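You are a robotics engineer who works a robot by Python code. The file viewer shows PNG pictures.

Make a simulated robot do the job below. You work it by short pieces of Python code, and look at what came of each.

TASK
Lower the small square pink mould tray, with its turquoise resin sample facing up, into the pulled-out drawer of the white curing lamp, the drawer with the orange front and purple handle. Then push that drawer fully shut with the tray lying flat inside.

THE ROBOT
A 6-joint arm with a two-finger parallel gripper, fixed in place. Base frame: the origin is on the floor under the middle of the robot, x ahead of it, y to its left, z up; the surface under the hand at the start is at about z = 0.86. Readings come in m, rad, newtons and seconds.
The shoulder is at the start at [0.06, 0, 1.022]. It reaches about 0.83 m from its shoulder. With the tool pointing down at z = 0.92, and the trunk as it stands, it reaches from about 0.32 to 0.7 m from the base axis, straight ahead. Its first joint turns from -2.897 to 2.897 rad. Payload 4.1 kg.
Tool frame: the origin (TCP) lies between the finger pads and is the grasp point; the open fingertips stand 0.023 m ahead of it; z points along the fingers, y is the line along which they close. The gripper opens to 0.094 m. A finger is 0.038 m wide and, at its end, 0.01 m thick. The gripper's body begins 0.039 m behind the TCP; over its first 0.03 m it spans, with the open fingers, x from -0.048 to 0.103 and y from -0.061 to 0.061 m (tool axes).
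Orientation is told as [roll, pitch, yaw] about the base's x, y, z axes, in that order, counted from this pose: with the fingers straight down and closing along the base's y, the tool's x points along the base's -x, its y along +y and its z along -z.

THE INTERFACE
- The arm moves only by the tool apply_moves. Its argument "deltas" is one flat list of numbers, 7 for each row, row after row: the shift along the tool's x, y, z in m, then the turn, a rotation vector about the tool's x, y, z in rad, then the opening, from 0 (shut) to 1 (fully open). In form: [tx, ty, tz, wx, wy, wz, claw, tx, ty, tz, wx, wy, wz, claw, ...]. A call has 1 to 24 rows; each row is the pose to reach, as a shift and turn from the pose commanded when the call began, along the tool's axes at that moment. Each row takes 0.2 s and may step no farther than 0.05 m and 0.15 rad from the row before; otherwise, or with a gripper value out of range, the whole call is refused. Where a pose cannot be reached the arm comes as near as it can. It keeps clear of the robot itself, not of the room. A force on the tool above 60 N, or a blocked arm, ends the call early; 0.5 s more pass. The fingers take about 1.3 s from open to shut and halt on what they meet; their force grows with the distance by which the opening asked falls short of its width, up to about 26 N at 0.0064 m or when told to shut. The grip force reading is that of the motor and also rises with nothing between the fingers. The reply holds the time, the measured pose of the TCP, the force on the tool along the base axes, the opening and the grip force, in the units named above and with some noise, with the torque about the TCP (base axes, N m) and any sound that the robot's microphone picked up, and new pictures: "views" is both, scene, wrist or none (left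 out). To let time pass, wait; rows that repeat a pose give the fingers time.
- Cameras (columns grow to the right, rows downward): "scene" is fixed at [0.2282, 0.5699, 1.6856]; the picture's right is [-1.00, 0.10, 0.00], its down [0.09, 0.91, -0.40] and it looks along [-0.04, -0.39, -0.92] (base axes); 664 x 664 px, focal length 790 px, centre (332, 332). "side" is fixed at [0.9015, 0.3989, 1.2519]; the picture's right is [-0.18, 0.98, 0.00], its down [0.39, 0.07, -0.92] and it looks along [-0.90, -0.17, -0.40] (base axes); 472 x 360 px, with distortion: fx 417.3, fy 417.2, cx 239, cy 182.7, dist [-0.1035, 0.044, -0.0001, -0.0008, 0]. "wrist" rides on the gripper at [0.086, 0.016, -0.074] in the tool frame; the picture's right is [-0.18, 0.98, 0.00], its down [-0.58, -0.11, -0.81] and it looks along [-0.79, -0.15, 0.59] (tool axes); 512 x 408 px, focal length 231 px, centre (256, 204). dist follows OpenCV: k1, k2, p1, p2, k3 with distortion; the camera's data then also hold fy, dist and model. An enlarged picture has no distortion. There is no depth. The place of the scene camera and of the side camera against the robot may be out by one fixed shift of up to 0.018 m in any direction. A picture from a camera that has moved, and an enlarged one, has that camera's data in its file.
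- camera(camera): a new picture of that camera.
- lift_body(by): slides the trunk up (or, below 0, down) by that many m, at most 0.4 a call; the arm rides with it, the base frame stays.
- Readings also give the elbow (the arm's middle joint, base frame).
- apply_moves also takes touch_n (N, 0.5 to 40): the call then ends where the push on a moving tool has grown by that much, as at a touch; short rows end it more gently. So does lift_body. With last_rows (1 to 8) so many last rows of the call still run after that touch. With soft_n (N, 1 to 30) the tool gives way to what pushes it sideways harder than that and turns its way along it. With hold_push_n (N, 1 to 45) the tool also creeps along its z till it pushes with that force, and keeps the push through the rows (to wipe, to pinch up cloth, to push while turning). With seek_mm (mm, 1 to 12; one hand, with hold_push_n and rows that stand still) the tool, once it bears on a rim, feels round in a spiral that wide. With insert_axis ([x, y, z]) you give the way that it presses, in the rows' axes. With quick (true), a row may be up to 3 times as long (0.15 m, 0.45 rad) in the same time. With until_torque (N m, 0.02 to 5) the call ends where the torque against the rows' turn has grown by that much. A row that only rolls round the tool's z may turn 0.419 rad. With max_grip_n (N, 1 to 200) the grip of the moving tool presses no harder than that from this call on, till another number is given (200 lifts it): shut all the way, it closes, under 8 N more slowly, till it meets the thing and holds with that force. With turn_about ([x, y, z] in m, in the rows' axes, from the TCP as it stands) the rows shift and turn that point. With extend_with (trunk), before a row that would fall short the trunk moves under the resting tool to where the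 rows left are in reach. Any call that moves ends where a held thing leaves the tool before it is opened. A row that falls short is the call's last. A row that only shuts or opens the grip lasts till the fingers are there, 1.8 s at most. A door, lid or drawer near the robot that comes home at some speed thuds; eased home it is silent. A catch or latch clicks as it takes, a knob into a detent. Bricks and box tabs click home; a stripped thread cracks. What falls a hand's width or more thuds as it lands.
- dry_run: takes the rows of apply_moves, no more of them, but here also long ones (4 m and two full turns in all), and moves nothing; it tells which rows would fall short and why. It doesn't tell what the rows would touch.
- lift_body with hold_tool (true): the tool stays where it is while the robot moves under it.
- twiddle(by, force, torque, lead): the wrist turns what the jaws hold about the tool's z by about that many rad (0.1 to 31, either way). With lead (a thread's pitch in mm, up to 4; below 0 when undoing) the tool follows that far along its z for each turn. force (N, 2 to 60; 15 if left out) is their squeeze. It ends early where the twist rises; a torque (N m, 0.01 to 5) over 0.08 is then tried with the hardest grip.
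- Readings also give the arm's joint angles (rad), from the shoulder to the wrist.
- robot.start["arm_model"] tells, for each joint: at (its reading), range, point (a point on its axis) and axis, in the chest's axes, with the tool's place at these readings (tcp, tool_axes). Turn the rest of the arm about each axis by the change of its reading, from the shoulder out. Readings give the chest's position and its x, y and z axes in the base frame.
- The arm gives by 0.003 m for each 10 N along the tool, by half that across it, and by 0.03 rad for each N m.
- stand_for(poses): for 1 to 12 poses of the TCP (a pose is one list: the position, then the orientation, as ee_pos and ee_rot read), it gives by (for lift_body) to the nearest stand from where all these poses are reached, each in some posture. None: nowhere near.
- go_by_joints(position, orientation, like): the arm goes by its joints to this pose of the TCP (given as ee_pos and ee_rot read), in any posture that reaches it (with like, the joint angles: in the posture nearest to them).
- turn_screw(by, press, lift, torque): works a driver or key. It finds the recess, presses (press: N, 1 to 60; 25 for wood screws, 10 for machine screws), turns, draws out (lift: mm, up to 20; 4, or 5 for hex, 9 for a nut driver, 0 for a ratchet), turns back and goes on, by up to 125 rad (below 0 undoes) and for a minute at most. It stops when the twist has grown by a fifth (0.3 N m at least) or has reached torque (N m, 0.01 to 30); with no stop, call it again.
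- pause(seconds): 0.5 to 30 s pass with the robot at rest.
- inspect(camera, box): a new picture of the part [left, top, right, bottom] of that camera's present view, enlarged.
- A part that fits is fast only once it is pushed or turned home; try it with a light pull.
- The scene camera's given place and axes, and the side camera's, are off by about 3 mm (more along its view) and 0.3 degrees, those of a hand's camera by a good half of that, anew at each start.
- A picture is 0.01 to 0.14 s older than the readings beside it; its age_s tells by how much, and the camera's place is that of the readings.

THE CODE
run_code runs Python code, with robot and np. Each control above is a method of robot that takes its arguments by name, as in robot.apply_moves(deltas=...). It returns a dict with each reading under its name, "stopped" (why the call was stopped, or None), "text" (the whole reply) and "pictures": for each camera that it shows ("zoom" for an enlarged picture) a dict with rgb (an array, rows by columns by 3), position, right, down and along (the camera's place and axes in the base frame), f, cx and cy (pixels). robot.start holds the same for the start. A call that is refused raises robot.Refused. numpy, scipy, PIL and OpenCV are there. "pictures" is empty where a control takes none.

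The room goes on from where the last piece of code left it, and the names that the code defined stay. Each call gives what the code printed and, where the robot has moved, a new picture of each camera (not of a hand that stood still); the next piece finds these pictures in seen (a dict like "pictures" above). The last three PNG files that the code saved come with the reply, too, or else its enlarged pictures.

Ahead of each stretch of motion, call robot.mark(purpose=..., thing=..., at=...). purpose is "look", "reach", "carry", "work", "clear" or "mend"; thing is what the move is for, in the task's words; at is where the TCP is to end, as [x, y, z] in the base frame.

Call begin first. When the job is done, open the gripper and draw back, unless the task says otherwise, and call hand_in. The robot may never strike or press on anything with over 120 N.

Request:
begin()

```text
The code runs in /workdir/runs/start0.
time_s: 0.0
ee_pos: [0.1996, 0.3471, 1.0519]
ee_rot: [0.0, 0.0, -0.001]
force: [0.0, -0.1, 0.4]
ft_torque: [0.02, 0.0, -0.01]
width: 0.0938
grasp_force: 0.0
joint angles: [-1.189, 0.051, 0.0, 1.936, 0.0, 1.155, 1.189]
elbow: [0.0801, 0.0494, 1.3313]
trunk travel left (down, up): [-0.452, 0.138]
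chest position: [0.0002, 0.0005, 1.0221]
chest axes: [[1.0, -0.0002, 0.0], [0.0002, 1.0, -0.0001], [0.0, 0.0001, 1.0]]
at 0 s; pictures: scene, wrist, side
```

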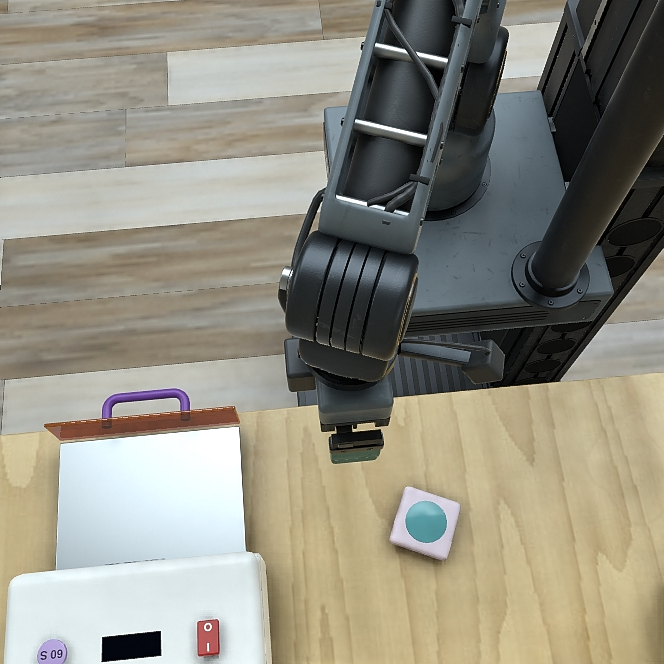

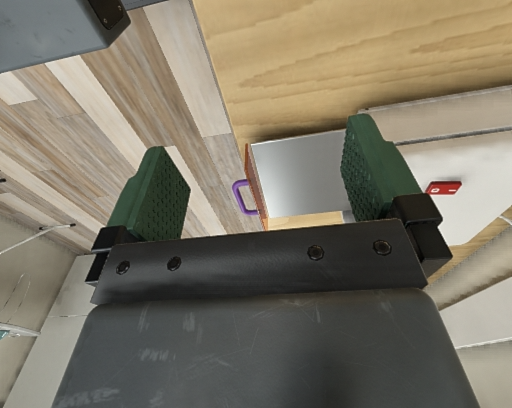

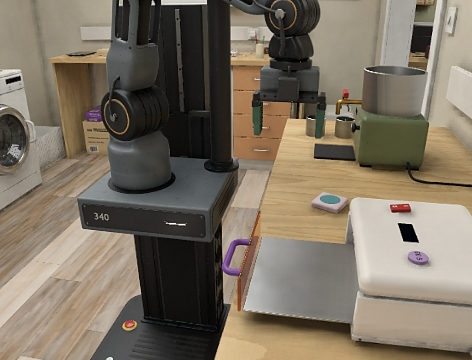

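```python
print(robot.start.keys())
for k,v in robot.start.items():
    if k!='pictures': print(k,v)
for k,p in robot.start['pictures'].items():
    print(k,{a:(b if a!='rgb' else b.shape) for a,b in p.items()})
z1=robot.inspect(camera='scene',box=[370,465,480,575])
z2=robot.inspect(camera='scene',box=[20,360,300,640])
z3=robot.inspect(camera='side',box=[290,172,370,232])
for z in (z1,z2,z3):
    print({a:(b if a!='rgb' else b.shape) for a,b in z['pictures']['zoom'].items()})
```

```text
dict_keys(['stopped', 'text', 'time_s', 'ee_pos', 'ee_rot', 'force', 'ft_torque', 'width', 'grasp_force', 'joint angles', 'elbow', 'trunk travel left (down, up)', 'chest position', 'chest axes', 'pictures', 'arm_model'])
stopped None
text time_s: 0.0
ee_pos: [0.1996, 0.3471, 1.0519]
ee_rot: [0.0, 0.0, -0.001]
force: [0.0, -0.1, 0.4]
ft_torque: [0.02, 0.0, -0.01]
width: 0.0938
grasp_force: 0.0
joint angles: [-1.189, 0.051, 0.0, 1.936, 0.0, 1.155, 1.189]
elbow: [0.0801, 0.0494, 1.3313]
trunk travel left (down, up): [-0.452, 0.138]
chest position: [0.0002, 0.0005, 1.0221]
chest axes: [[1.0, -0.0002, 0.0], [0.0002, 1.0, -0.0001], [0.0, 0.0001, 1.0]]
time_s 0.0
ee_pos [0.1996, 0.3471, 1.0519]
ee_rot [0.0, 0.0, -0.001]
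force [0.0, -0.1, 0.4]
ft_torque [0.02, 0.0, -0.01]
width 0.0938
grasp_force 0.0
joint angles [-1.189, 0.051, 0.0, 1.936, 0.0, 1.155, 1.189]
elbow [0.0801, 0.0494, 1.3313]
trunk travel left (down, up) [-0.452, 0.138]
chest position [0.0002, 0.0005, 1.0221]
chest axes [[1.0, -0.0002, 0.0], [0.0002, 1.0, -0.0001], [0.0, 0.0001, 1.0]]
arm_model {'at': [-1.18787, 0.05009, 0.0, 1.93522, 0.0, 1.15611, 1.18822], 'range': [[-2.86234, 2.86234], [-1.46608, 2.05949], [0.0, 0.0], [0.03491, 2.56563], [-2.86234, 2.86234], [-2.00713, 2.00713], [-3.00197, 3.00197]], 'point': [[0.06, -0.0001, -0.1608], [0.06, -0.0001, 0.0001], [0.0618, 0.0042, 0.0936], [0.0794, 0.0479, 0.31], [0.1217, 0.1529, 0.2998], [0.2, 0.3474, 0.2075], [0.2, 0.3474, 0.1375]], 'axis': [[0.0, 0.0001, -1.0], [-0.9276, 0.3736, 0.0001], [0.0, 0.0, 0.0], [-0.9276, 0.3736, 0.0001], [0.3419, 0.8491, -0.4027], [-0.9276, 0.3736, 0.0], [0.0, 0.0002, -1.0]], 'slides': [False, False, False, False, False, False, False], 'tcp': [0.2, 0.3475, 0.0305], 'tool_axes': [[-1.0, 0.0003, 0.0], [0.0003, 1.0, 0.0002], [0.0, 0.0002, -1.0]]}
scene {'position': array([0.2282, 0.5699, 1.6856]), 'right': array([-0.9952,  0.098 ,  0.    ]), 'down': array([ 0.09  ,  0.9137, -0.3963]), 'along': array([-0.0388, -0.3944, -0.9181]), 'f': 790.0, 'cx': 332.0, 'cy': 332.0, 'age_s': 0.101, 'rgb': (664, 664, 3)}
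wrist {'position': array([0.1143, 0.3639, 1.1277]), 'right': array([0.1853, 0.9827, 0.001 ]), 'down': array([ 0.5822, -0.1106,  0.8056]), 'along': array([ 0.7917, -0.1487, -0.5926]), 'f': 230.9, 'cx': 256.0, 'cy': 204.0, 'age_s': 0.038, 'rgb': (408, 512, 3)}
side {'position': array([0.9015, 0.3989, 1.2519]), 'right': array([-0.1829,  0.9831,  0.    ]), 'down': array([ 0.3912,  0.0728, -0.9174]), 'along': array([-0.902 , -0.1678, -0.3979]), 'f': 417.3, 'cx': 239.0, 'cy': 182.7, 'fy': 417.2, 'dist': array([-1.035e-01,  4.400e-02, -1.000e-04, -8.000e-04,  0.000e+00]), 'model': 'radial', 'age_s': 0.056, 'rgb': (360, 472, 3)}
{'position': array([0.2282, 0.5699, 1.6856]), 'right': array([-0.9952,  0.098 ,  0.    ]), 'down': array([ 0.09  ,  0.9137, -0.3963]), 'along': array([-0.0388, -0.3944, -0.9181]), 'f': 4768.9, 'cx': -229.4, 'cy': -802.8, 'age_s': 0.101, 'rgb': (664, 664, 3)}
{'position': array([0.2282, 0.5699, 1.6856]), 'right': array([-0.9952,  0.098 ,  0.    ]), 'down': array([ 0.09  ,  0.9137, -0.3963]), 'along': array([-0.0388, -0.3944, -0.9181]), 'f': 1873.5, 'cx': 739.9, 'cy': -66.4, 'age_s': 0.101, 'rgb': (664, 664, 3)}
{'position': array([0.9015, 0.3989, 1.2519]), 'right': array([-0.1829,  0.9831,  0.    ]), 'down': array([ 0.3912,  0.0728, -0.9174]), 'along': array([-0.902 , -0.1678, -0.3979]), 'f': 2416.4, 'cx': -296.1, 'cy': 65.2, 'age_s': 0.056, 'rgb': (357, 472, 3)}
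at 0 s; pictures: 002_zoom.png, 003_zoom.png, 004_zoom.png
```

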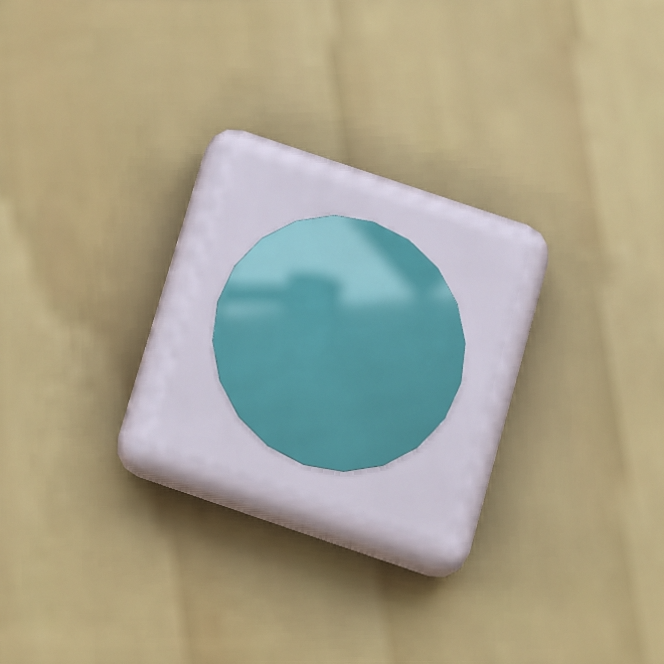

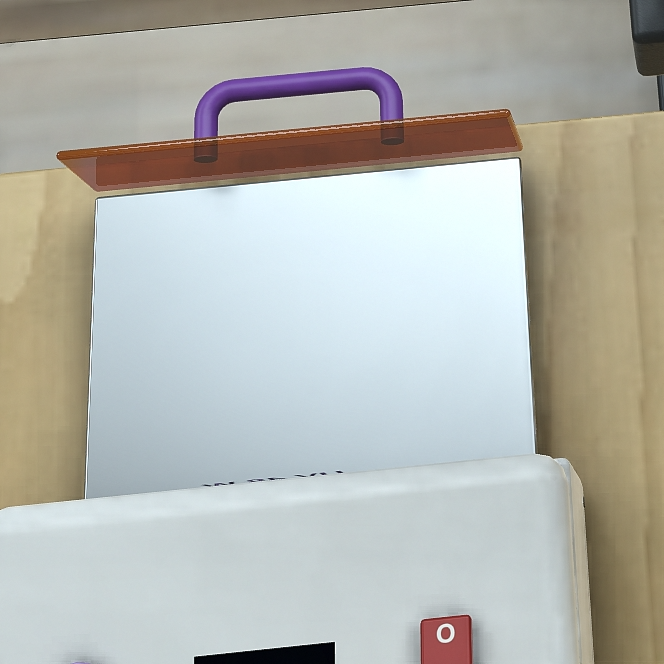

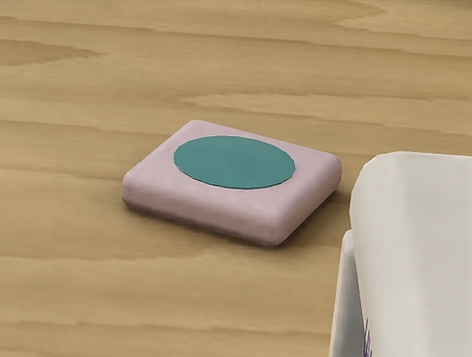

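```python
z4=robot.inspect(camera='side',box=[205,195,385,335])
z5=robot.inspect(camera='side',box=[210,205,290,320])
z6=robot.inspect(camera='wrist',box=[220,100,390,240])
for z in (z4,z5,z6):
    print({a:(b if a!='rgb' else b.shape) for a,b in z['pictures']['zoom'].items()})
```

```text
{'position': array([0.9015, 0.3989, 1.2519]), 'right': array([-0.1829,  0.9831,  0.    ]), 'down': array([ 0.3912,  0.0728, -0.9174]), 'along': array([-0.902 , -0.1678, -0.3979]), 'f': 1035.0, 'cx': 92.6, 'cy': -30.7, 'age_s': 0.056, 'rgb': (357, 472, 3)}
{'position': array([0.9015, 0.3989, 1.2519]), 'right': array([-0.1829,  0.9831,  0.    ]), 'down': array([ 0.3912,  0.0728, -0.9174]), 'along': array([-0.902 , -0.1678, -0.3979]), 'f': 1276.3, 'cx': 201.6, 'cy': -68.4, 'age_s': 0.056, 'rgb': (357, 472, 3)}
{'position': array([0.1143, 0.3639, 1.1277]), 'right': array([0.1853, 0.9827, 0.001 ]), 'down': array([ 0.5822, -0.1106,  0.8056]), 'along': array([ 0.7917, -0.1487, -0.5926]), 'f': 673.0, 'cx': 113.2, 'cy': 303.1, 'age_s': 0.038, 'rgb': (408, 512, 3)}
at 0 s; pictures: 005_zoom.png, 006_zoom.png, 007_zoom.png
```

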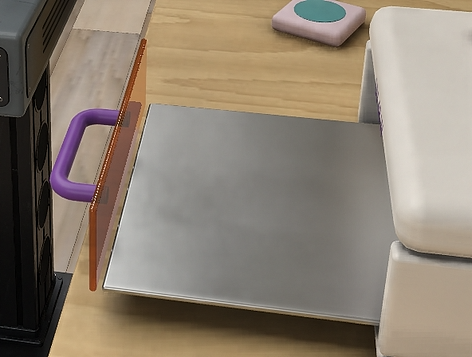

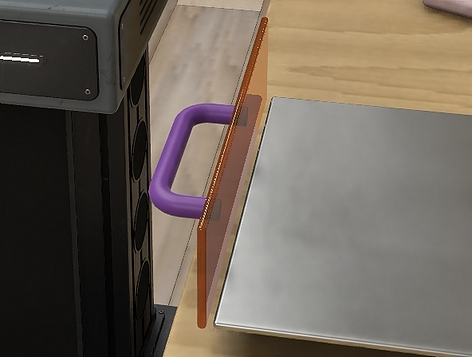

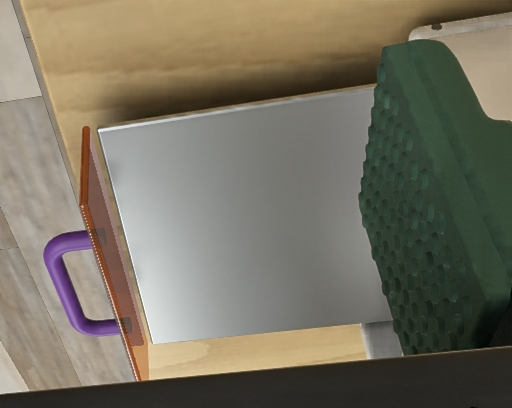

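```python
z7=robot.inspect(camera='side',box=[235,60,345,150])
z8=robot.inspect(camera='scene',box=[300,370,410,480])
z9=robot.inspect(camera='side',box=[330,185,472,360])
for z in (z7,z8,z9):
    print({a:(b if a!='rgb' else b.shape) for a,b in z['pictures']['zoom'].items()})
```

```text
{'position': array([0.9015, 0.3989, 1.2519]), 'right': array([-0.1829,  0.9831,  0.    ]), 'down': array([ 0.3912,  0.0728, -0.9174]), 'along': array([-0.902 , -0.1678, -0.3979]), 'f': 1620.9, 'cx': 34.5, 'cy': 484.1, 'age_s': 0.056, 'rgb': (357, 472, 3)}
{'position': array([0.2282, 0.5699, 1.6856]), 'right': array([-0.9952,  0.098 ,  0.    ]), 'down': array([ 0.09  ,  0.9137, -0.3963]), 'along': array([-0.0388, -0.3944, -0.9181]), 'f': 4768.9, 'cx': 193.2, 'cy': -229.4, 'age_s': 0.101, 'rgb': (664, 664, 3)}
{'position': array([0.9015, 0.3989, 1.2519]), 'right': array([-0.1829,  0.9831,  0.    ]), 'down': array([ 0.3912,  0.0728, -0.9174]), 'along': array([-0.902 , -0.1678, -0.3979]), 'f': 813.5, 'cx': -22.2, 'cy': -4.6, 'age_s': 0.056, 'rgb': (357, 472, 3)}
at 0 s; pictures: 008_zoom.png, 009_zoom.png, 010_zoom.png
```

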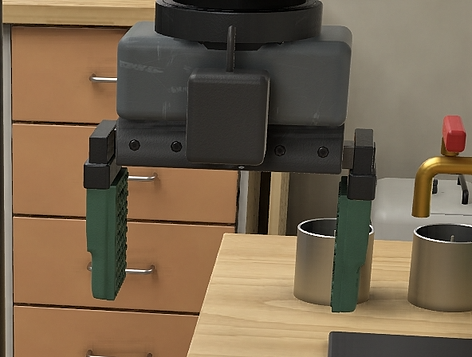

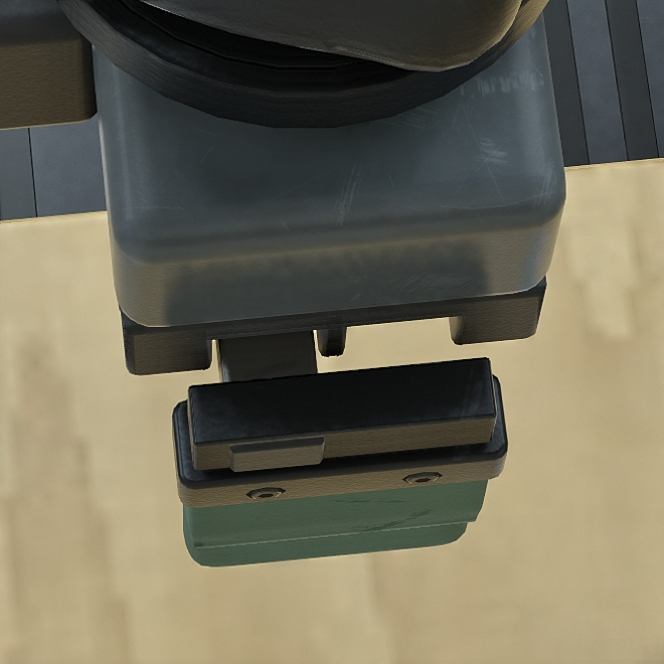

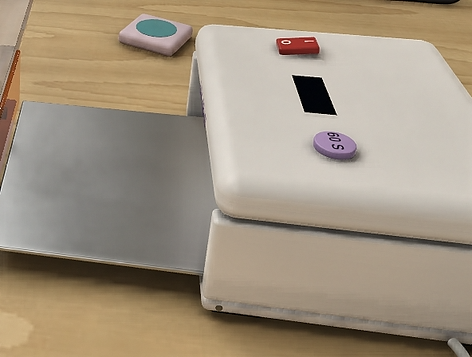

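```python
import cv2
from scipy.spatial.transform import Rotation as Rot
def P(z): return z['pictures']['zoom']
def ray(c,u,v):
    if 'dist' in c:
        K=np.array([[c['f'],0,c['cx']],[0,c['fy'],c['cy']],[0,0,1.]])
        x,y=cv2.undistortPoints(np.array([[[u,v]]],float),K,np.array(c['dist']))[0,0]
    else:
        x,y=(u-c['cx'])/c['f'],(v-c['cy'])/c['f']
    d=c['along']+x*c['right']+y*c['down']
    return np.array(c['position']),d/np.linalg.norm(d)
def proj(c,p):
    d=np.array(p)-c['position']; z=d@c['along']; x,y=d@c['right']/z,d@c['down']/z
    if 'dist' in c:
        k1,k2,p1,p2,k3=c['dist']; r2=x*x+y*y; s=1+k1*r2+k2*r2**2+k3*r2**3
        x,y=x*s+2*p1*x*y+p2*(r2+2*x*x), y*s+p1*(r2+2*y*y)+2*p2*x*y
        return np.array([c['cx']+c['f']*x,c['cy']+c['fy']*y])
    return np.array([c['cx']+c['f']*x,c['cy']+c['f']*y])
def tri(*obs):
    A=np.zeros((3,3));b=np.zeros(3);rs=[ray(*o) for o in obs]
    for o,d in rs:
        M=np.eye(3)-np.outer(d,d);A+=M;b+=M@o
    p=np.linalg.solve(A,b)
    return p.round(4),[round(float(np.linalg.norm(np.cross(p-o,d))),4) for o,d in rs]
def onz(c,u,v,z):
    o,d=ray(c,u,v); return (o+d*(z-o[2])/d[2]).round(4)
print('resin centre',tri((P(z1),339,343),(P(z3),235,162)))
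print('plate corner -x',tri((P(z2),520,158),(P(z5),273,97)), tri((P(z2),520,158),(P(z6),98,128)), tri((P(z5),273,97),(P(z6),98,128)))
print('plate corner +x',tri((P(z2),97,198),(P(z5),215,323)), tri((P(z2),97,198),(P(z6),153,343)),tri((P(z5),215,323),(P(z6),153,343)))
print('front top -x',tri((P(z2),509,111),(P(z5),265,18)),tri((P(z2),509,111),(P(z6),84,205)))
print('front top +x',tri((P(z2),58,154),(P(z5),201,227)))
print('front bot +x',tri((P(z2),95,190),(P(z5),201,326)))
print('front bot -x',tri((P(z2),521,150),(P(z6),86,128)))
print('handle -x end',tri((P(z2),392,141),(P(z5),245,116)))
print('handle +x end',tri((P(z2),205,158),(P(z5),219,210)))
tcp=np.array(robot.start['ee_pos'])
for sx in(-1,1):
  for sy in (-1,1):
    for yy in (0.047,0.057):
        p=tcp+[sx*0.019,sy*yy,-0.023]
        print(sx,sy,yy,proj(P(z7),p).round(),proj(P(z8),p).round(),proj(robot.start['pictures']['wrist'],p).round())
```

```text
resin centre (array([0.1211, 0.4416, 0.8859]), [0.0005, 0.0005])
plate corner -x (array([0.3012, 0.3266, 0.8919]), [0.0003, 0.0003]) (array([0.3017, 0.3237, 0.8903]), [0.0019, 0.0019]) (array([0.3008, 0.3245, 0.892 ]), [0.0023, 0.0023])
plate corner +x (array([0.4853, 0.3266, 0.8915]), [0.0005, 0.0005]) (array([0.4882, 0.322 , 0.8838]), [0.0016, 0.0016]) (array([0.4814, 0.3239, 0.8883]), [0.0026, 0.0026])
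front top -x (array([0.3003, 0.3208, 0.9395]), [0.0007, 0.0007]) (array([0.3006, 0.3183, 0.9379]), [0.0012, 0.0012])
front top +x (array([0.4864, 0.321 , 0.9398]), [0.0005, 0.0005])
front bot +x (array([0.4868, 0.3217, 0.8901]), [0.0002, 0.0002])
front bot -x (array([0.3013, 0.3191, 0.8893]), [0.0026, 0.0026])
handle -x end (array([0.3538, 0.3192, 0.9108]), [0.0001, 0.0001])
handle +x end (array([0.4338, 0.3193, 0.9106]), [0.0005, 0.0005])
-1 -1 0.047 [109. 303.] [ 334. -166.] [159. 139.]
-1 -1 0.057 [ 88. 301.] [ 326. -227.] [142. 142.]
-1 1 0.047 [313. 314.] [406. 445.] [347. 108.]
-1 1 0.057 [335. 315.] [415. 514.] [370. 104.]
1 -1 0.047 [ 97. 327.] [  80. -143.] [189. 186.]
1 -1 0.057 [ 75. 326.] [  74. -204.] [175. 188.]
1 1 0.047 [311. 340.] [139. 471.] [339. 166.]
1 1 0.057 [334. 341.] [145. 540.] [356. 164.]
at 0 s; pictures: none, as the robot has not moved
```

```python
z10=robot.inspect(camera='side',box=[248,92,330,146])
z11=robot.inspect(camera='scene',box=[190,520,300,630])
z12=robot.inspect(camera='side',box=[325,265,405,350])
for z in (z10,z11,z12):
    print({a:(b if a!='rgb' else b.shape) for a,b in z['pictures']['zoom'].items()})
```

```text
{'position': array([0.9015, 0.3989, 1.2519]), 'right': array([-0.1829,  0.9831,  0.    ]), 'down': array([ 0.3912,  0.0728, -0.9174]), 'along': array([-0.902 , -0.1678, -0.3979]), 'f': 2374.0, 'cx': -51.2, 'cy': 543.6, 'age_s': 0.056, 'rgb': (357, 472, 3)}
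{'position': array([0.2282, 0.5699, 1.6856]), 'right': array([-0.9952,  0.098 ,  0.    ]), 'down': array([ 0.09  ,  0.9137, -0.3963]), 'along': array([-0.0388, -0.3944, -0.9181]), 'f': 4768.9, 'cx': 857.2, 'cy': -1134.8, 'age_s': 0.101, 'rgb': (664, 664, 3)}
{'position': array([0.9015, 0.3989, 1.2519]), 'right': array([-0.1829,  0.9831,  0.    ]), 'down': array([ 0.3912,  0.0728, -0.9174]), 'along': array([-0.902 , -0.1678, -0.3979]), 'f': 1662.7, 'cx': -278.6, 'cy': -331.1, 'age_s': 0.056, 'rgb': (357, 472, 3)}
at 0 s; pictures: 011_zoom.png, 012_zoom.png, 013_zoom.png
```

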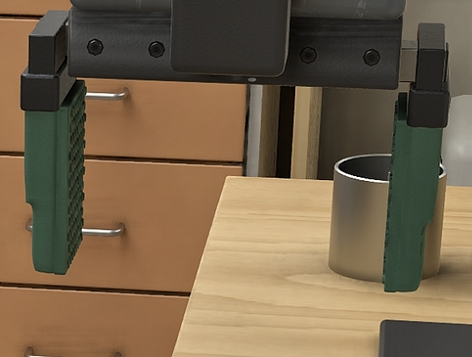

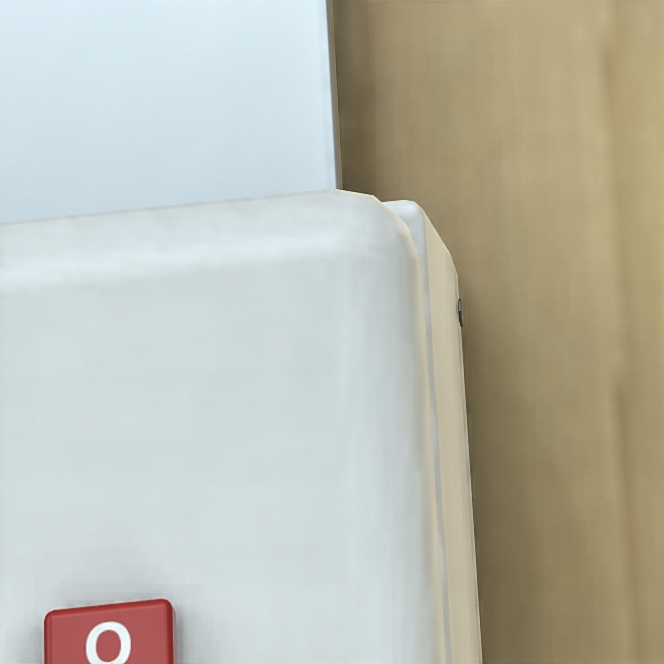

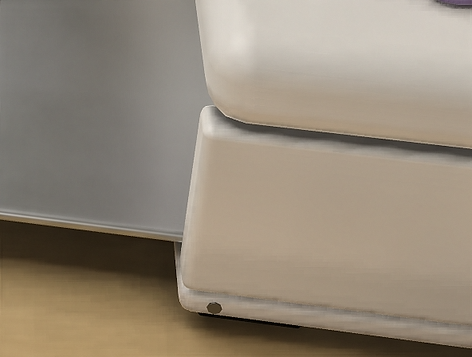

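```python
from scipy.optimize import least_squares
W=robot.start['pictures']['wrist']
def res(s):
    r=[]
    for cam,p,uv,w in [(P(z10),[0.016,0.052,-0.023],(401,291),1),(P(z10),[0.016,-0.052,-0.023],(50,272),1),(P(z8),[0,0.057,-0.023],(327,556),1)]:
        o,d=ray(cam,*uv); r+=list(np.cross(tcp+p+s-o,d)*w)
    for pa,uv in [([0.3012,0.3266,0.8919],(98,128)),([0.4853,0.3266,0.8915],(153,343)),([0.3003,0.3208,0.9395],(84,205))]:
        o,d=ray(P(z6),*uv); r+=list(np.cross(np.array(pa)-s-o,d)*0.7)
    return r
sol=least_squares(res,np.zeros(3)); S=sol.x; print('shift',S,np.round(sol.fun,4))
# tray edges at mid height
zt=0.880
E={'top':[(250,133),(525,222)],'right':[(546,262),(470,552)],'bot':[(432,576),(135,476)],'left':[(119,440),(208,147)]}
for k,(a,b) in E.items():
    A=onz(P(z1),*a,zt);B=onz(P(z1),*b,zt);d=B-A
    n=np.array([-d[1],d[0],0])/np.linalg.norm(d)
    print(k,A,B,np.degrees(np.arctan2(d[1],d[0])),(A-np.array([0.1211,0.4416,0]))@n)
print('tray top centre',np.array([0.1211,0.4416,0.8859])-S)
sc=robot.start['pictures']['scene']
print('side wall top front -x',tri((P(z11),408,207),(P(z3),347,234))[0]-S)
print('display corner',tri((sc,161,631),(P(z9),292,75)), tri((sc,161,631),(P(z9),292,75))[0]-S, tri((sc,102,637),(P(z9),304,113))[0]-S)
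print('switch O',tri((P(z11),108,643),(P(z9),286,42))[0]-S)
print('60s',tri((sc,52,654),(P(z9),335,143))[0]-S)
print('side wall top front +x',onz(P(z12),208,110,0.936)-S)
print('handle bar', tri((P(z2),375,80),(P(z5),190,115))[0]-S, tri((P(z2),222,95),(P(z5),163,200))[0]-S, onz(P(z2),298,84,0.9107)-S,onz(P(z2),298,73,0.9107)-S)
print('plate',np.array([0.3012,0.3266,0.8919])-S,np.array([0.4853,0.3266,0.8915])-S, onz(P(z2),535,450,0.8917)-S,onz(P(z2),86,495,0.8917)-S)
print('lid front edge', onz(P(z11),100,212,0.96)-S)
print('tray bottom corner', [onz(P(z3),275,247,z)-S for z in (0.868,0.871,0.874)], onz(P(z1),122,465,0.875)-S)
```

```text
shift [-0.00680304  0.00684023  0.00992616] [ 0.0004  0.0005 -0.0012 -0.0002  0.0005  0.0004  0.0003 -0.0012  0.0003
  0.0003 -0.0006  0.0004  0.0001 -0.0002  0.0002  0.0005 -0.0011  0.0008]
top [0.1302 0.4039 0.88  ] [0.0862 0.4233 0.88  ] 156.20688150192416 0.030824544302223526
right [0.0837 0.4303 0.88  ] [0.1038 0.4758 0.88  ] 66.16616024270694 0.029644404244958015
bot [0.1106 0.4789 0.88  ] [0.1569 0.4583 0.88  ] -23.985448612504968 0.029810799034288113
left [0.1588 0.4523 0.88  ] [0.1376 0.4055 0.88  ] -114.37012005387383 0.029925756152835097
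tray top centre [0.12790304 0.43475977 0.87597384]
side wall top front -x [0.29280304 0.45775977 0.93407384]
display corner (array([0.3686, 0.5236, 0.9738]), [0.0002, 0.0002]) [0.37540304 0.51675977 0.96387384] [0.42510304 0.51645977 0.96297384]
switch O [0.33520304 0.51775977 0.96997384]
60s [0.46510304 0.52635977 0.96757384]
side wall top front +x [0.48870304 0.46065977 0.92607384]
handle bar [0.36700304 0.28495977 0.90247384] [0.43410304 0.28465977 0.89837384] [0.40070304 0.28225977 0.90077384] [0.40070304 0.27725977 0.90077384]
plate [0.30800304 0.31975977 0.88197384] [0.49210304 0.31975977 0.88157384] [0.30830304 0.44465977 0.88177384] [0.49190304 0.44455977 0.88177384]
lid front edge [0.33690304 0.45605977 0.95007384]
tray bottom corner [array([0.15530304, 0.44965977, 0.85807384]), array([0.16120304, 0.44915977, 0.86107384]), array([0.16710304, 0.44875977, 0.86407384])] [0.16510304 0.44875977 0.86507384]
at 0 s; pictures: none, as the robot has not moved
```

```python
R0=np.diag([-1.,1,-1])
def Rof(rpy): return Rot.from_euler('xyz',rpy).as_matrix()@R0
state={'p':np.array(robot.start['ee_pos']),'rpy':np.array(robot.start['ee_rot'])}
def upd(r):
    state['p']=np.array(r['ee_pos']);state['rpy']=np.array(r['ee_rot'])
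    print({k:r.get(k) for k in ('stopped','time_s','ee_pos','ee_rot','force','ft_torque','width','grasp_force')})
    return r
def rows(poses):
    Rc=Rof(state['rpy']);out=[]
    for p,rpy,g in poses:
        out+=list(Rc.T@(np.array(p)-state['p']))+list(Rot.from_matrix(Rc.T@Rof(rpy)).as_rotvec())+[g]
    return [float(x) for x in out]
def ease(n): 
    t=np.arange(1,n+1)/n; return 0.5-0.5*np.cos(np.pi*t)
def bez(cp,s):
    cp=[np.array(c,float) for c in cp]
    ts=np.linspace(0,1,400);pts=[]
    for t in ts:
        q=cp
        while len(q)>1: q=[(1-t)*a+t*b for a,b in zip(q[:-1],q[1:])]
        pts.append(q[0])
    pts=np.array(pts);L=np.r_[0,np.cumsum(np.linalg.norm(np.diff(pts,axis=0),axis=1))]
    return np.array([[np.interp(si*L[-1],L,pts[:,k]) for k in range(3)] for si in s])
yawg=np.radians(66.0)
T=np.array([0.128,0.435,0.8865])
pre=T+[0,0,0.055]
s=ease(14)
path=bez([state['p'],[T[0],T[1],1.03],pre],s)
poses=[(p,[0,0,yawg*si],1.0) for p,si in zip(path,s)]
d=rows(poses)
print(robot.dry_run(deltas=d)['text'])
print(robot.stand_for(poses=[list(map(float,T))+[0,0,float(yawg)],[0.4,0.385,0.907,0,0,1.571],[0.4,0.24,0.905,0,-0.3,1.571],[0.4,0.40,0.905,0,-0.3,1.571]])['text'])
robot.mark(purpose='reach',thing='pink mould tray',at=[float(x) for x in T])
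r=upd(robot.apply_moves(deltas=d))
```

```text
every row is in reach
by: 0.0
{'stopped': None, 'time_s': 3.2, 'ee_pos': [0.1286, 0.434, 0.9429], 'ee_rot': [-0.002, 0.003, 1.156], 'force': [-0.2, -0.9, -0.3], 'ft_torque': [0.01, -0.01, 0.02], 'width': 0.0938, 'grasp_force': 0.1}
at 3 s; pictures: scene, wrist, side
```

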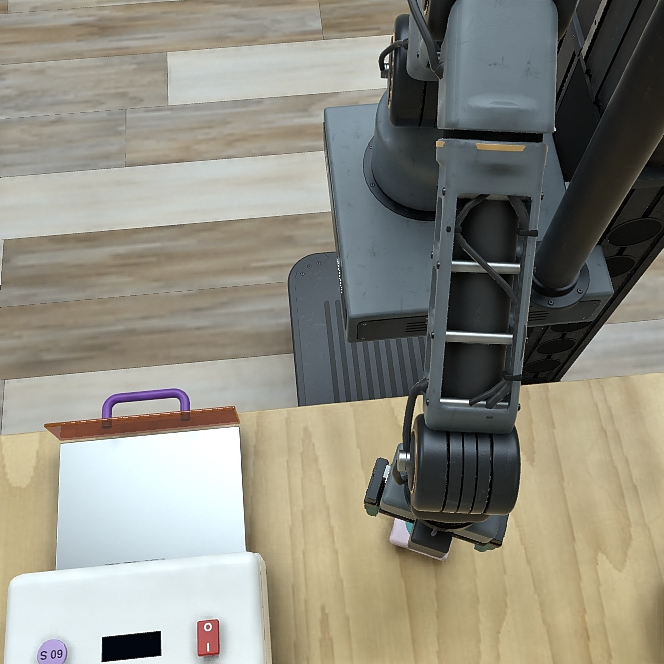

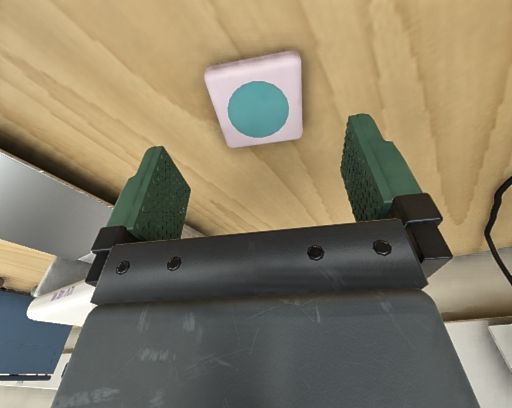

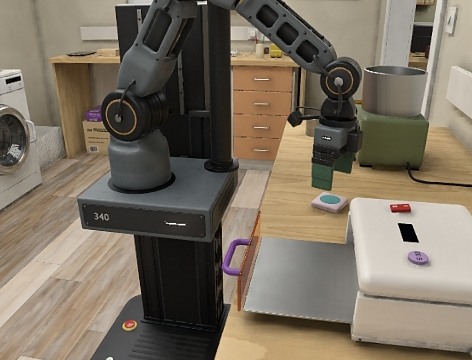

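```python
w1=robot.inspect(camera='wrist',box=[180,35,330,160])
s1=robot.inspect(camera='side',box=[290,150,375,220])
def resin(c):
    im=c['rgb'].astype(int); m=((im[...,1]-im[...,0]>25)&(im[...,2]-im[...,0]>30)).astype(np.uint8)
    m=cv2.morphologyEx(m,cv2.MORPH_OPEN,np.ones((3,3),np.uint8))
    cs,_=cv2.findContours(m,cv2.RETR_EXTERNAL,cv2.CHAIN_APPROX_NONE)
    return max(cs,key=cv2.contourArea)[:,0,:]
def circ(c,z):
    pts=np.array([onz(c,u+.5,v+.5,z) for u,v in resin(c)[::3]])[:,:2]
    A=np.c_[2*pts,np.ones(len(pts))];x=np.linalg.lstsq(A,(pts**2).sum(1),rcond=None)[0]
    return x[:2].round(4),round(float(np.sqrt(x[2]+x[0]**2+x[1]**2)),5)
print('scene',circ(P(z1),0.8859))
for z in (0.872,0.874,0.876,0.878,0.880): print(z,circ(P(w1),z))
```

```text
scene (array([0.121, 0.441]), 0.0207)
0.872 (array([0.1295, 0.4381]), 0.02082)
0.874 (array([0.1288, 0.437 ]), 0.02053)
0.876 (array([0.1281, 0.436 ]), 0.02025)
0.878 (array([0.1274, 0.435 ]), 0.01996)
0.88 (array([0.1267, 0.4339]), 0.01967)
at 3 s; pictures: 018_zoom.png, 019_zoom.png
```

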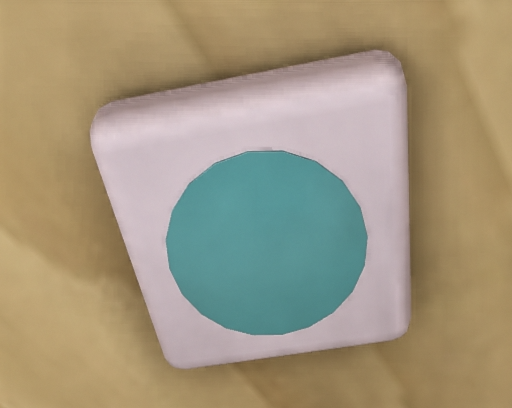

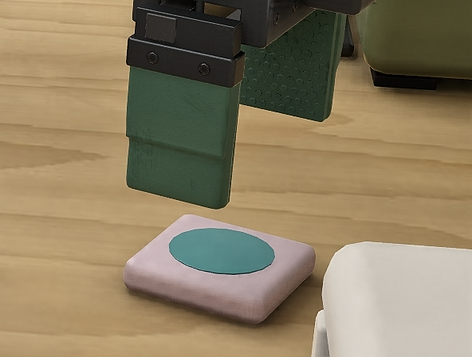

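```python
T=np.array([0.1283,0.4358,0.8860])
robot.mark(purpose='reach',thing='pink mould tray',at=[float(x) for x in T])
s=ease(6);p0=state['p'].copy()
poses=[(p0+(T-p0)*si,[0,0,yawg],1.0-0.14*si) for si in s]
r=upd(robot.apply_moves(deltas=rows(poses)))
if r['stopped'] is None and abs(r['force'][2])<4:
    r=upd(robot.apply_moves(deltas=[0,0,0,0,0,0,0.0],max_grip_n=14))
    s2=robot.inspect(camera='side',box=[290,160,375,225])
```

```text
{'stopped': None, 'time_s': 5.0, 'ee_pos': [0.1272, 0.4389, 0.884], 'ee_rot': [-0.003, -0.001, 1.15], 'force': [-0.2, -0.5, -0.6], 'ft_torque': [0.0, 0.0, 0.02], 'width': 0.0812, 'grasp_force': 0.0}
{'stopped': None, 'time_s': 6.7, 'ee_pos': [0.127, 0.4386, 0.8838], 'ee_rot': [0.002, 0.0, 1.149], 'force': [0.3, -0.4, 0.8], 'ft_torque': [-0.02, 0.03, 0.02], 'width': 0.0594, 'grasp_force': 11.8}
at 7 s; pictures: scene, wrist, side, 022_zoom.png
```

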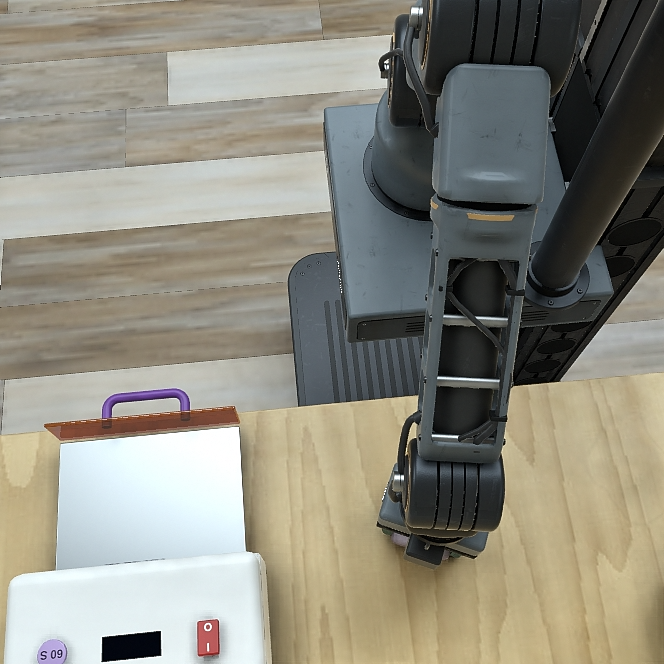

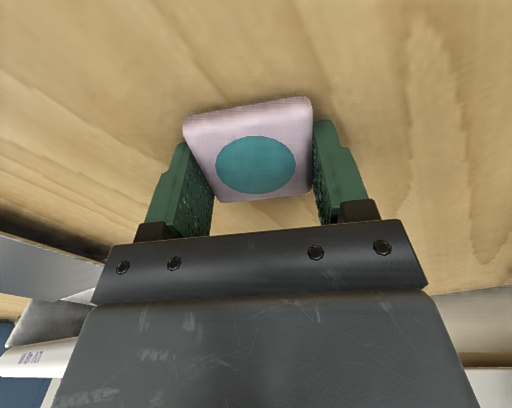

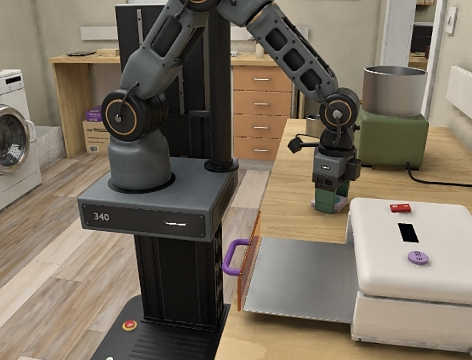

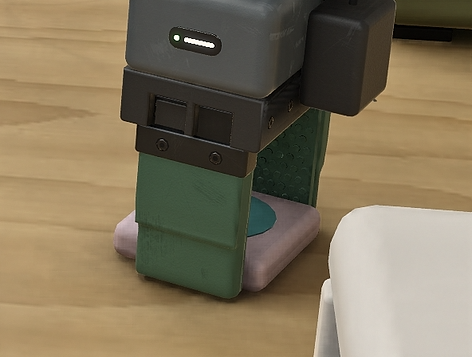

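```python
D=np.array([0.400,0.387,0.906])
robot.mark(purpose='carry',thing='pink mould tray',at=[float(x) for x in D])
p0=state['p'].copy();y0=state['rpy'][2]
s=ease(17)
path=bez([p0,p0+[0,0,0.12],[0.20,0.375,0.985],[0.40,0.387,1.015],[0.40,0.387,0.924]],s)
print(path.round(3))
poses=[(p,[0,0,y0+(np.pi/2-y0)*np.clip((si-0.05)/0.8,0,1)],0.0) for p,si in zip(path,s)]
d=rows(poses);print(robot.dry_run(deltas=d)['text'])
r=upd(robot.apply_moves(deltas=d))
s3=robot.inspect(camera='side',box=[215,170,395,320])
```

```text
[[0.127 0.439 0.887]
 [0.127 0.438 0.896]
 [0.129 0.437 0.911]
 [0.134 0.434 0.931]
 [0.146 0.427 0.952]
 [0.167 0.418 0.969]
 [0.196 0.409 0.98 ]
 [0.228 0.401 0.986]
 [0.262 0.395 0.988]
 [0.295 0.391 0.987]
 [0.327 0.388 0.983]
 [0.355 0.387 0.975]
 [0.377 0.386 0.964]
 [0.392 0.387 0.95 ]
 [0.398 0.387 0.936]
 [0.4   0.387 0.927]
 [0.4   0.387 0.924]]
every row is in reach
{'stopped': None, 'time_s': 10.5, 'ee_pos': [0.4008, 0.3862, 0.926], 'ee_rot': [-0.003, -0.005, 1.571], 'force': [-0.5, 0.4, -0.1], 'ft_torque': [0.0, 0.02, 0.03], 'width': 0.0594, 'grasp_force': 12.2}
at 11 s; pictures: scene, wrist, side, 026_zoom.png
```

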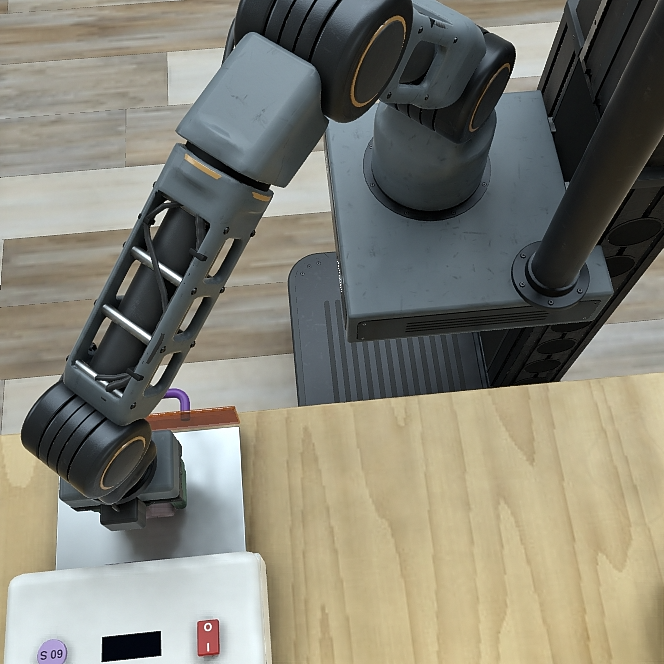

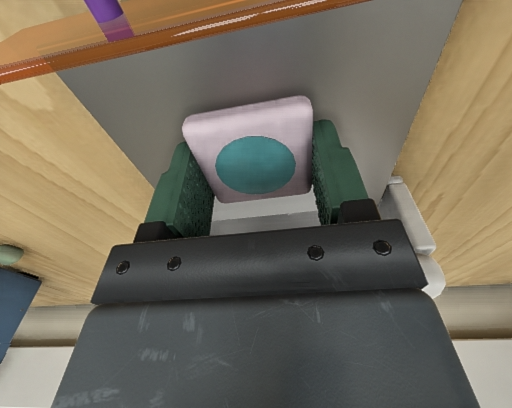

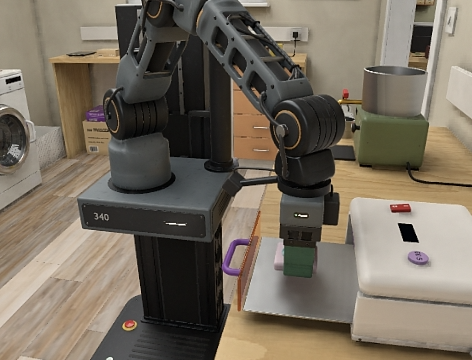

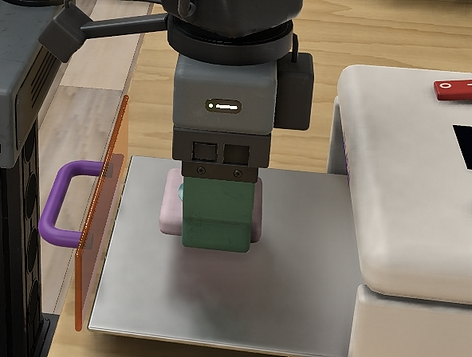

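```python
robot.mark(purpose='carry',thing='pink mould tray',at=[float(x) for x in D])
d=[]
for z in (0.005,0.010,0.014,0.0165,0.0185,0.020,0.0215,0.023,0.0245,0.026): d+=[0,0,z,0,0,0,0.0]
r=upd(robot.apply_moves(deltas=d,touch_n=2.5))
print(r['text'])
s3=robot.inspect(camera='side',box=[255,225,345,300])
```

```text
{'stopped': "stopped in row 7: the force on the tool changed by as much as was asked; the commanded pose now lies on the row's line, as far along as the tool got", 'time_s': 12.4, 'ee_pos': [0.4012, 0.3853, 0.908], 'ee_rot': [-0.003, -0.005, 1.571], 'force': [0.7, 0.1, 0.5], 'ft_torque': [-0.05, 0.0, 0.01], 'width': 0.0594, 'grasp_force': 12.8}
time_s: 12.4
ee_pos: [0.4012, 0.3853, 0.908]
ee_rot: [-0.003, -0.005, 1.571]
force: [0.7, 0.1, 0.5]
ft_torque: [-0.05, 0.0, 0.01]
width: 0.0594
grasp_force: 12.8
joint angles: [-0.846, 0.649, 0.0, 1.536, 0.002, 0.951, -0.724]
elbow: [0.2048, 0.1617, 1.2474]
joints allow a turn about the tool's z of: [3.665, -2.269]
trunk travel left (down, up): [-0.452, 0.138]
chest position: [0.0002, 0.0006, 1.022]
chest axes: [[1.0, 0.0, 0.0], [0.0, 1.0, -0.0001], [0.0, 0.0001, 1.0]]
stopped in row 7: the force on the tool changed by as much as was asked; the commanded pose now lies on the row's line, as far along as the tool got
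at 12 s; pictures: scene, wrist, side, 029_zoom.png
```

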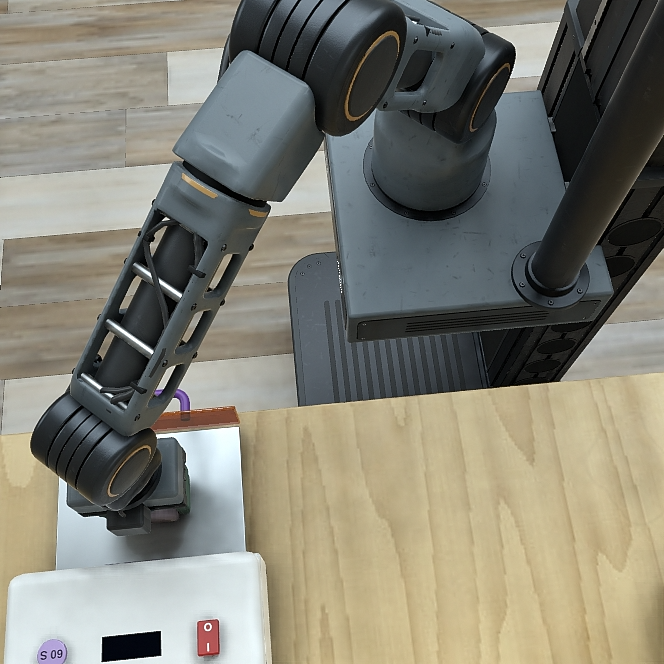

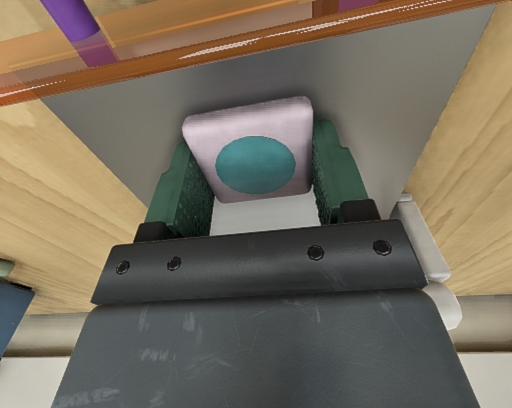

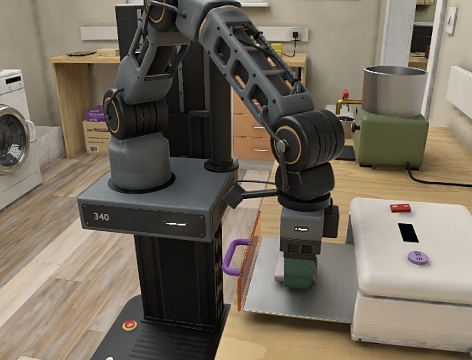

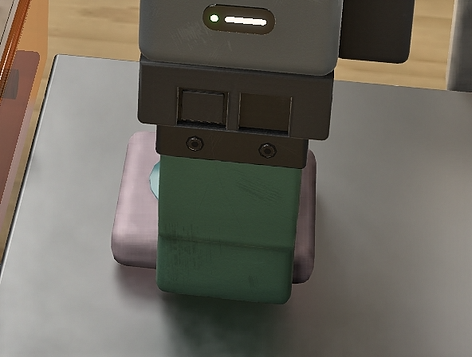

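```python
p0=state['p'].copy()
robot.mark(purpose='clear',thing='pink mould tray',at=[float(x) for x in p0])
r=upd(robot.apply_moves(deltas=[0,0,0,0,0,0,0.86]))
p0=state['p'].copy()
H=np.array([0.400,0.240,0.903]);tilt=-0.2
s=ease(16)
path=bez([p0,p0+[0,0,0.11],[0.40,0.30,1.00],[0.40,0.215,1.01],H],s)
poses=[]
for p,si in zip(path,s):
    k=np.clip((si-0.15)/0.7,0,1)
    poses.append((p,[0,tilt*k,np.pi/2],0.86*(1-np.clip((si-0.2)/0.65,0,1))))
    Rm=Rof(poses[-1][1])
    print(p.round(3),round(poses[-1][2],2),(p+Rm@[-0.019,0,0.023]).round(3)[1:],(p+Rm@[0.019,0,0.023]).round(3)[1:])
d=rows(poses);t=robot.dry_run(deltas=d)['text'];print(t)
if r['width']>0.075 and 'every row' in t:
    robot.mark(purpose='reach',thing='purple handle of the drawer',at=[float(x) for x in H])
    r=upd(robot.apply_moves(deltas=d))
    s3=robot.inspect(camera='side',box=[175,190,375,340])
```

```text
{'stopped': None, 'time_s': 13.1, 'ee_pos': [0.4011, 0.3855, 0.9078], 'ee_rot': [-0.002, -0.003, 1.571], 'force': [-0.1, -0.7, 0.2], 'ft_torque': [0.01, 0.04, 0.0], 'width': 0.0812, 'grasp_force': 0.0}
[0.401 0.385 0.91 ] 0.86 [0.404 0.887] [0.366 0.887]
[0.401 0.385 0.918] 0.86 [0.404 0.895] [0.366 0.895]
[0.401 0.384 0.931] 0.86 [0.403 0.908] [0.365 0.908]
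[0.401 0.38  0.947] 0.86 [0.399 0.924] [0.361 0.924]
[0.401 0.371 0.965] 0.83 [0.39  0.943] [0.352 0.942]
[0.401 0.354 0.982] 0.72 [0.374 0.96 ] [0.336 0.958]
[0.401 0.331 0.992] 0.59 [0.352 0.97 ] [0.314 0.968]
[0.4   0.305 0.995] 0.46 [0.326 0.974] [0.288 0.97 ]
[0.4   0.279 0.991] 0.33 [0.301 0.971] [0.263 0.966]
[0.4   0.256 0.98 ] 0.21 [0.279 0.96 ] [0.241 0.955]
[0.4   0.242 0.962] 0.1 [0.264 0.943] [0.227 0.936]
[0.4   0.236 0.942] 0.0 [0.26  0.924] [0.222 0.916]
[0.4   0.236 0.926] 0.0 [0.26  0.907] [0.222 0.899]
[0.4   0.238 0.913] 0.0 [0.261 0.894] [0.224 0.887]
[0.4   0.239 0.906] 0.0 [0.263 0.887] [0.225 0.879]
[0.4   0.24  0.903] 0.0 [0.263 0.884] [0.226 0.877]
every row is in reach
{'stopped': None, 'time_s': 16.8, 'ee_pos': [0.3996, 0.2423, 0.9024], 'ee_rot': [0.004, -0.201, 1.572], 'force': [0.0, 0.0, -0.1], 'ft_torque': [-0.03, 0.01, 0.0], 'width': 0.0163, 'grasp_force': 0.1}
at 17 s; pictures: scene, wrist, side, 034_zoom.png
```

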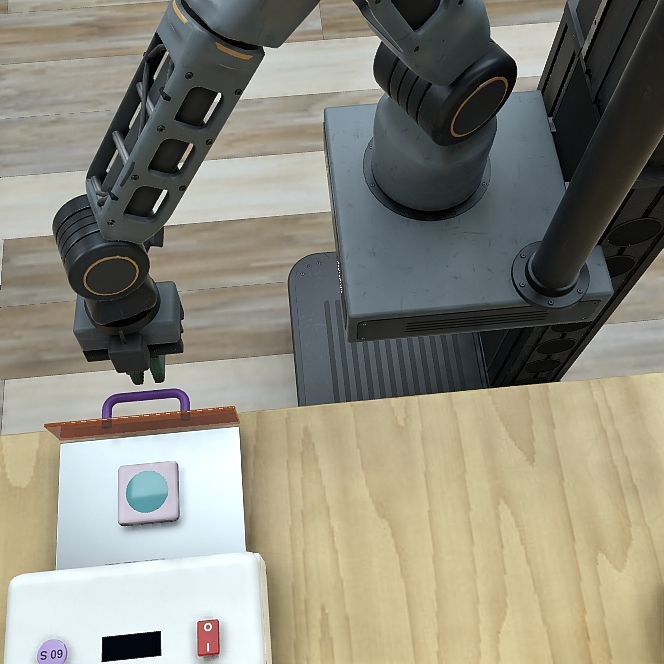

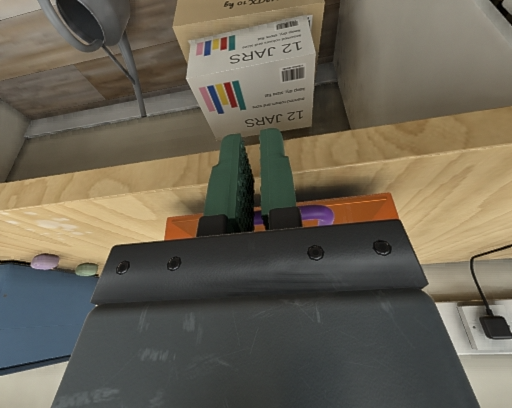

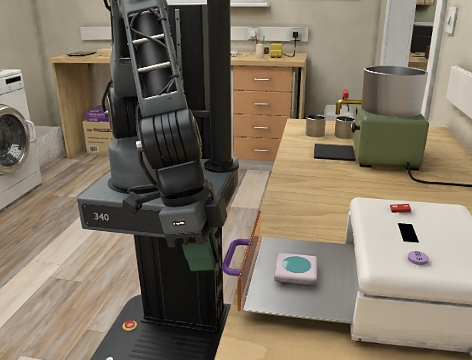

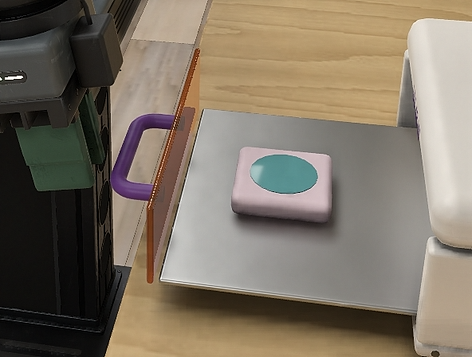

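```python
p0=state['p'].copy()
robot.mark(purpose='work',thing='drawer with the orange front',at=[0.400,0.398,0.903])
rp=state['rpy'].copy()
ys=np.linspace(0,0.378-p0[1],25)[1:]
poses=[(p0+[0,y,0],rp,0.0) for y in ys]
d=rows(poses);print(robot.dry_run(deltas=d)['text'])
r=upd(robot.apply_moves(deltas=d,touch_n=10));print(r['text'])
s4=robot.inspect(camera='side',box=[280,200,420,350])
s5=robot.inspect(camera='scene',box=[0,400,280,664])
```

```text
every row is in reach
{'stopped': None, 'time_s': 23.2, 'ee_pos': [0.3996, 0.3749, 0.9019], 'ee_rot': [0.004, -0.201, 1.572], 'force': [-1.1, -0.3, 0.1], 'ft_torque': [0.0, -0.01, -0.01], 'width': 0.0001, 'grasp_force': 20.5}
time_s: 23.2
ee_pos: [0.3996, 0.3749, 0.9019]
ee_rot: [0.004, -0.201, 1.572]
force: [-1.1, -0.3, 0.1]
ft_torque: [0.0, -0.01, -0.01]
width: 0.0001
grasp_force: 20.5
joint angles: [-0.785, 0.576, 0.0, 1.691, 0.213, 0.747, -0.934]
elbow: [0.2016, 0.1429, 1.2636]
joints allow a turn about the tool's z of: [3.84, -2.094]
trunk travel left (down, up): [-0.452, 0.138]
chest position: [0.0002, 0.0005, 1.0221]
chest axes: [[1.0, 0.0, 0.0], [0.0, 1.0, -0.0001], [0.0, 0.0001, 1.0]]
at 23 s; pictures: scene, wrist, side, 038_zoom.png, 039_zoom.png
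```

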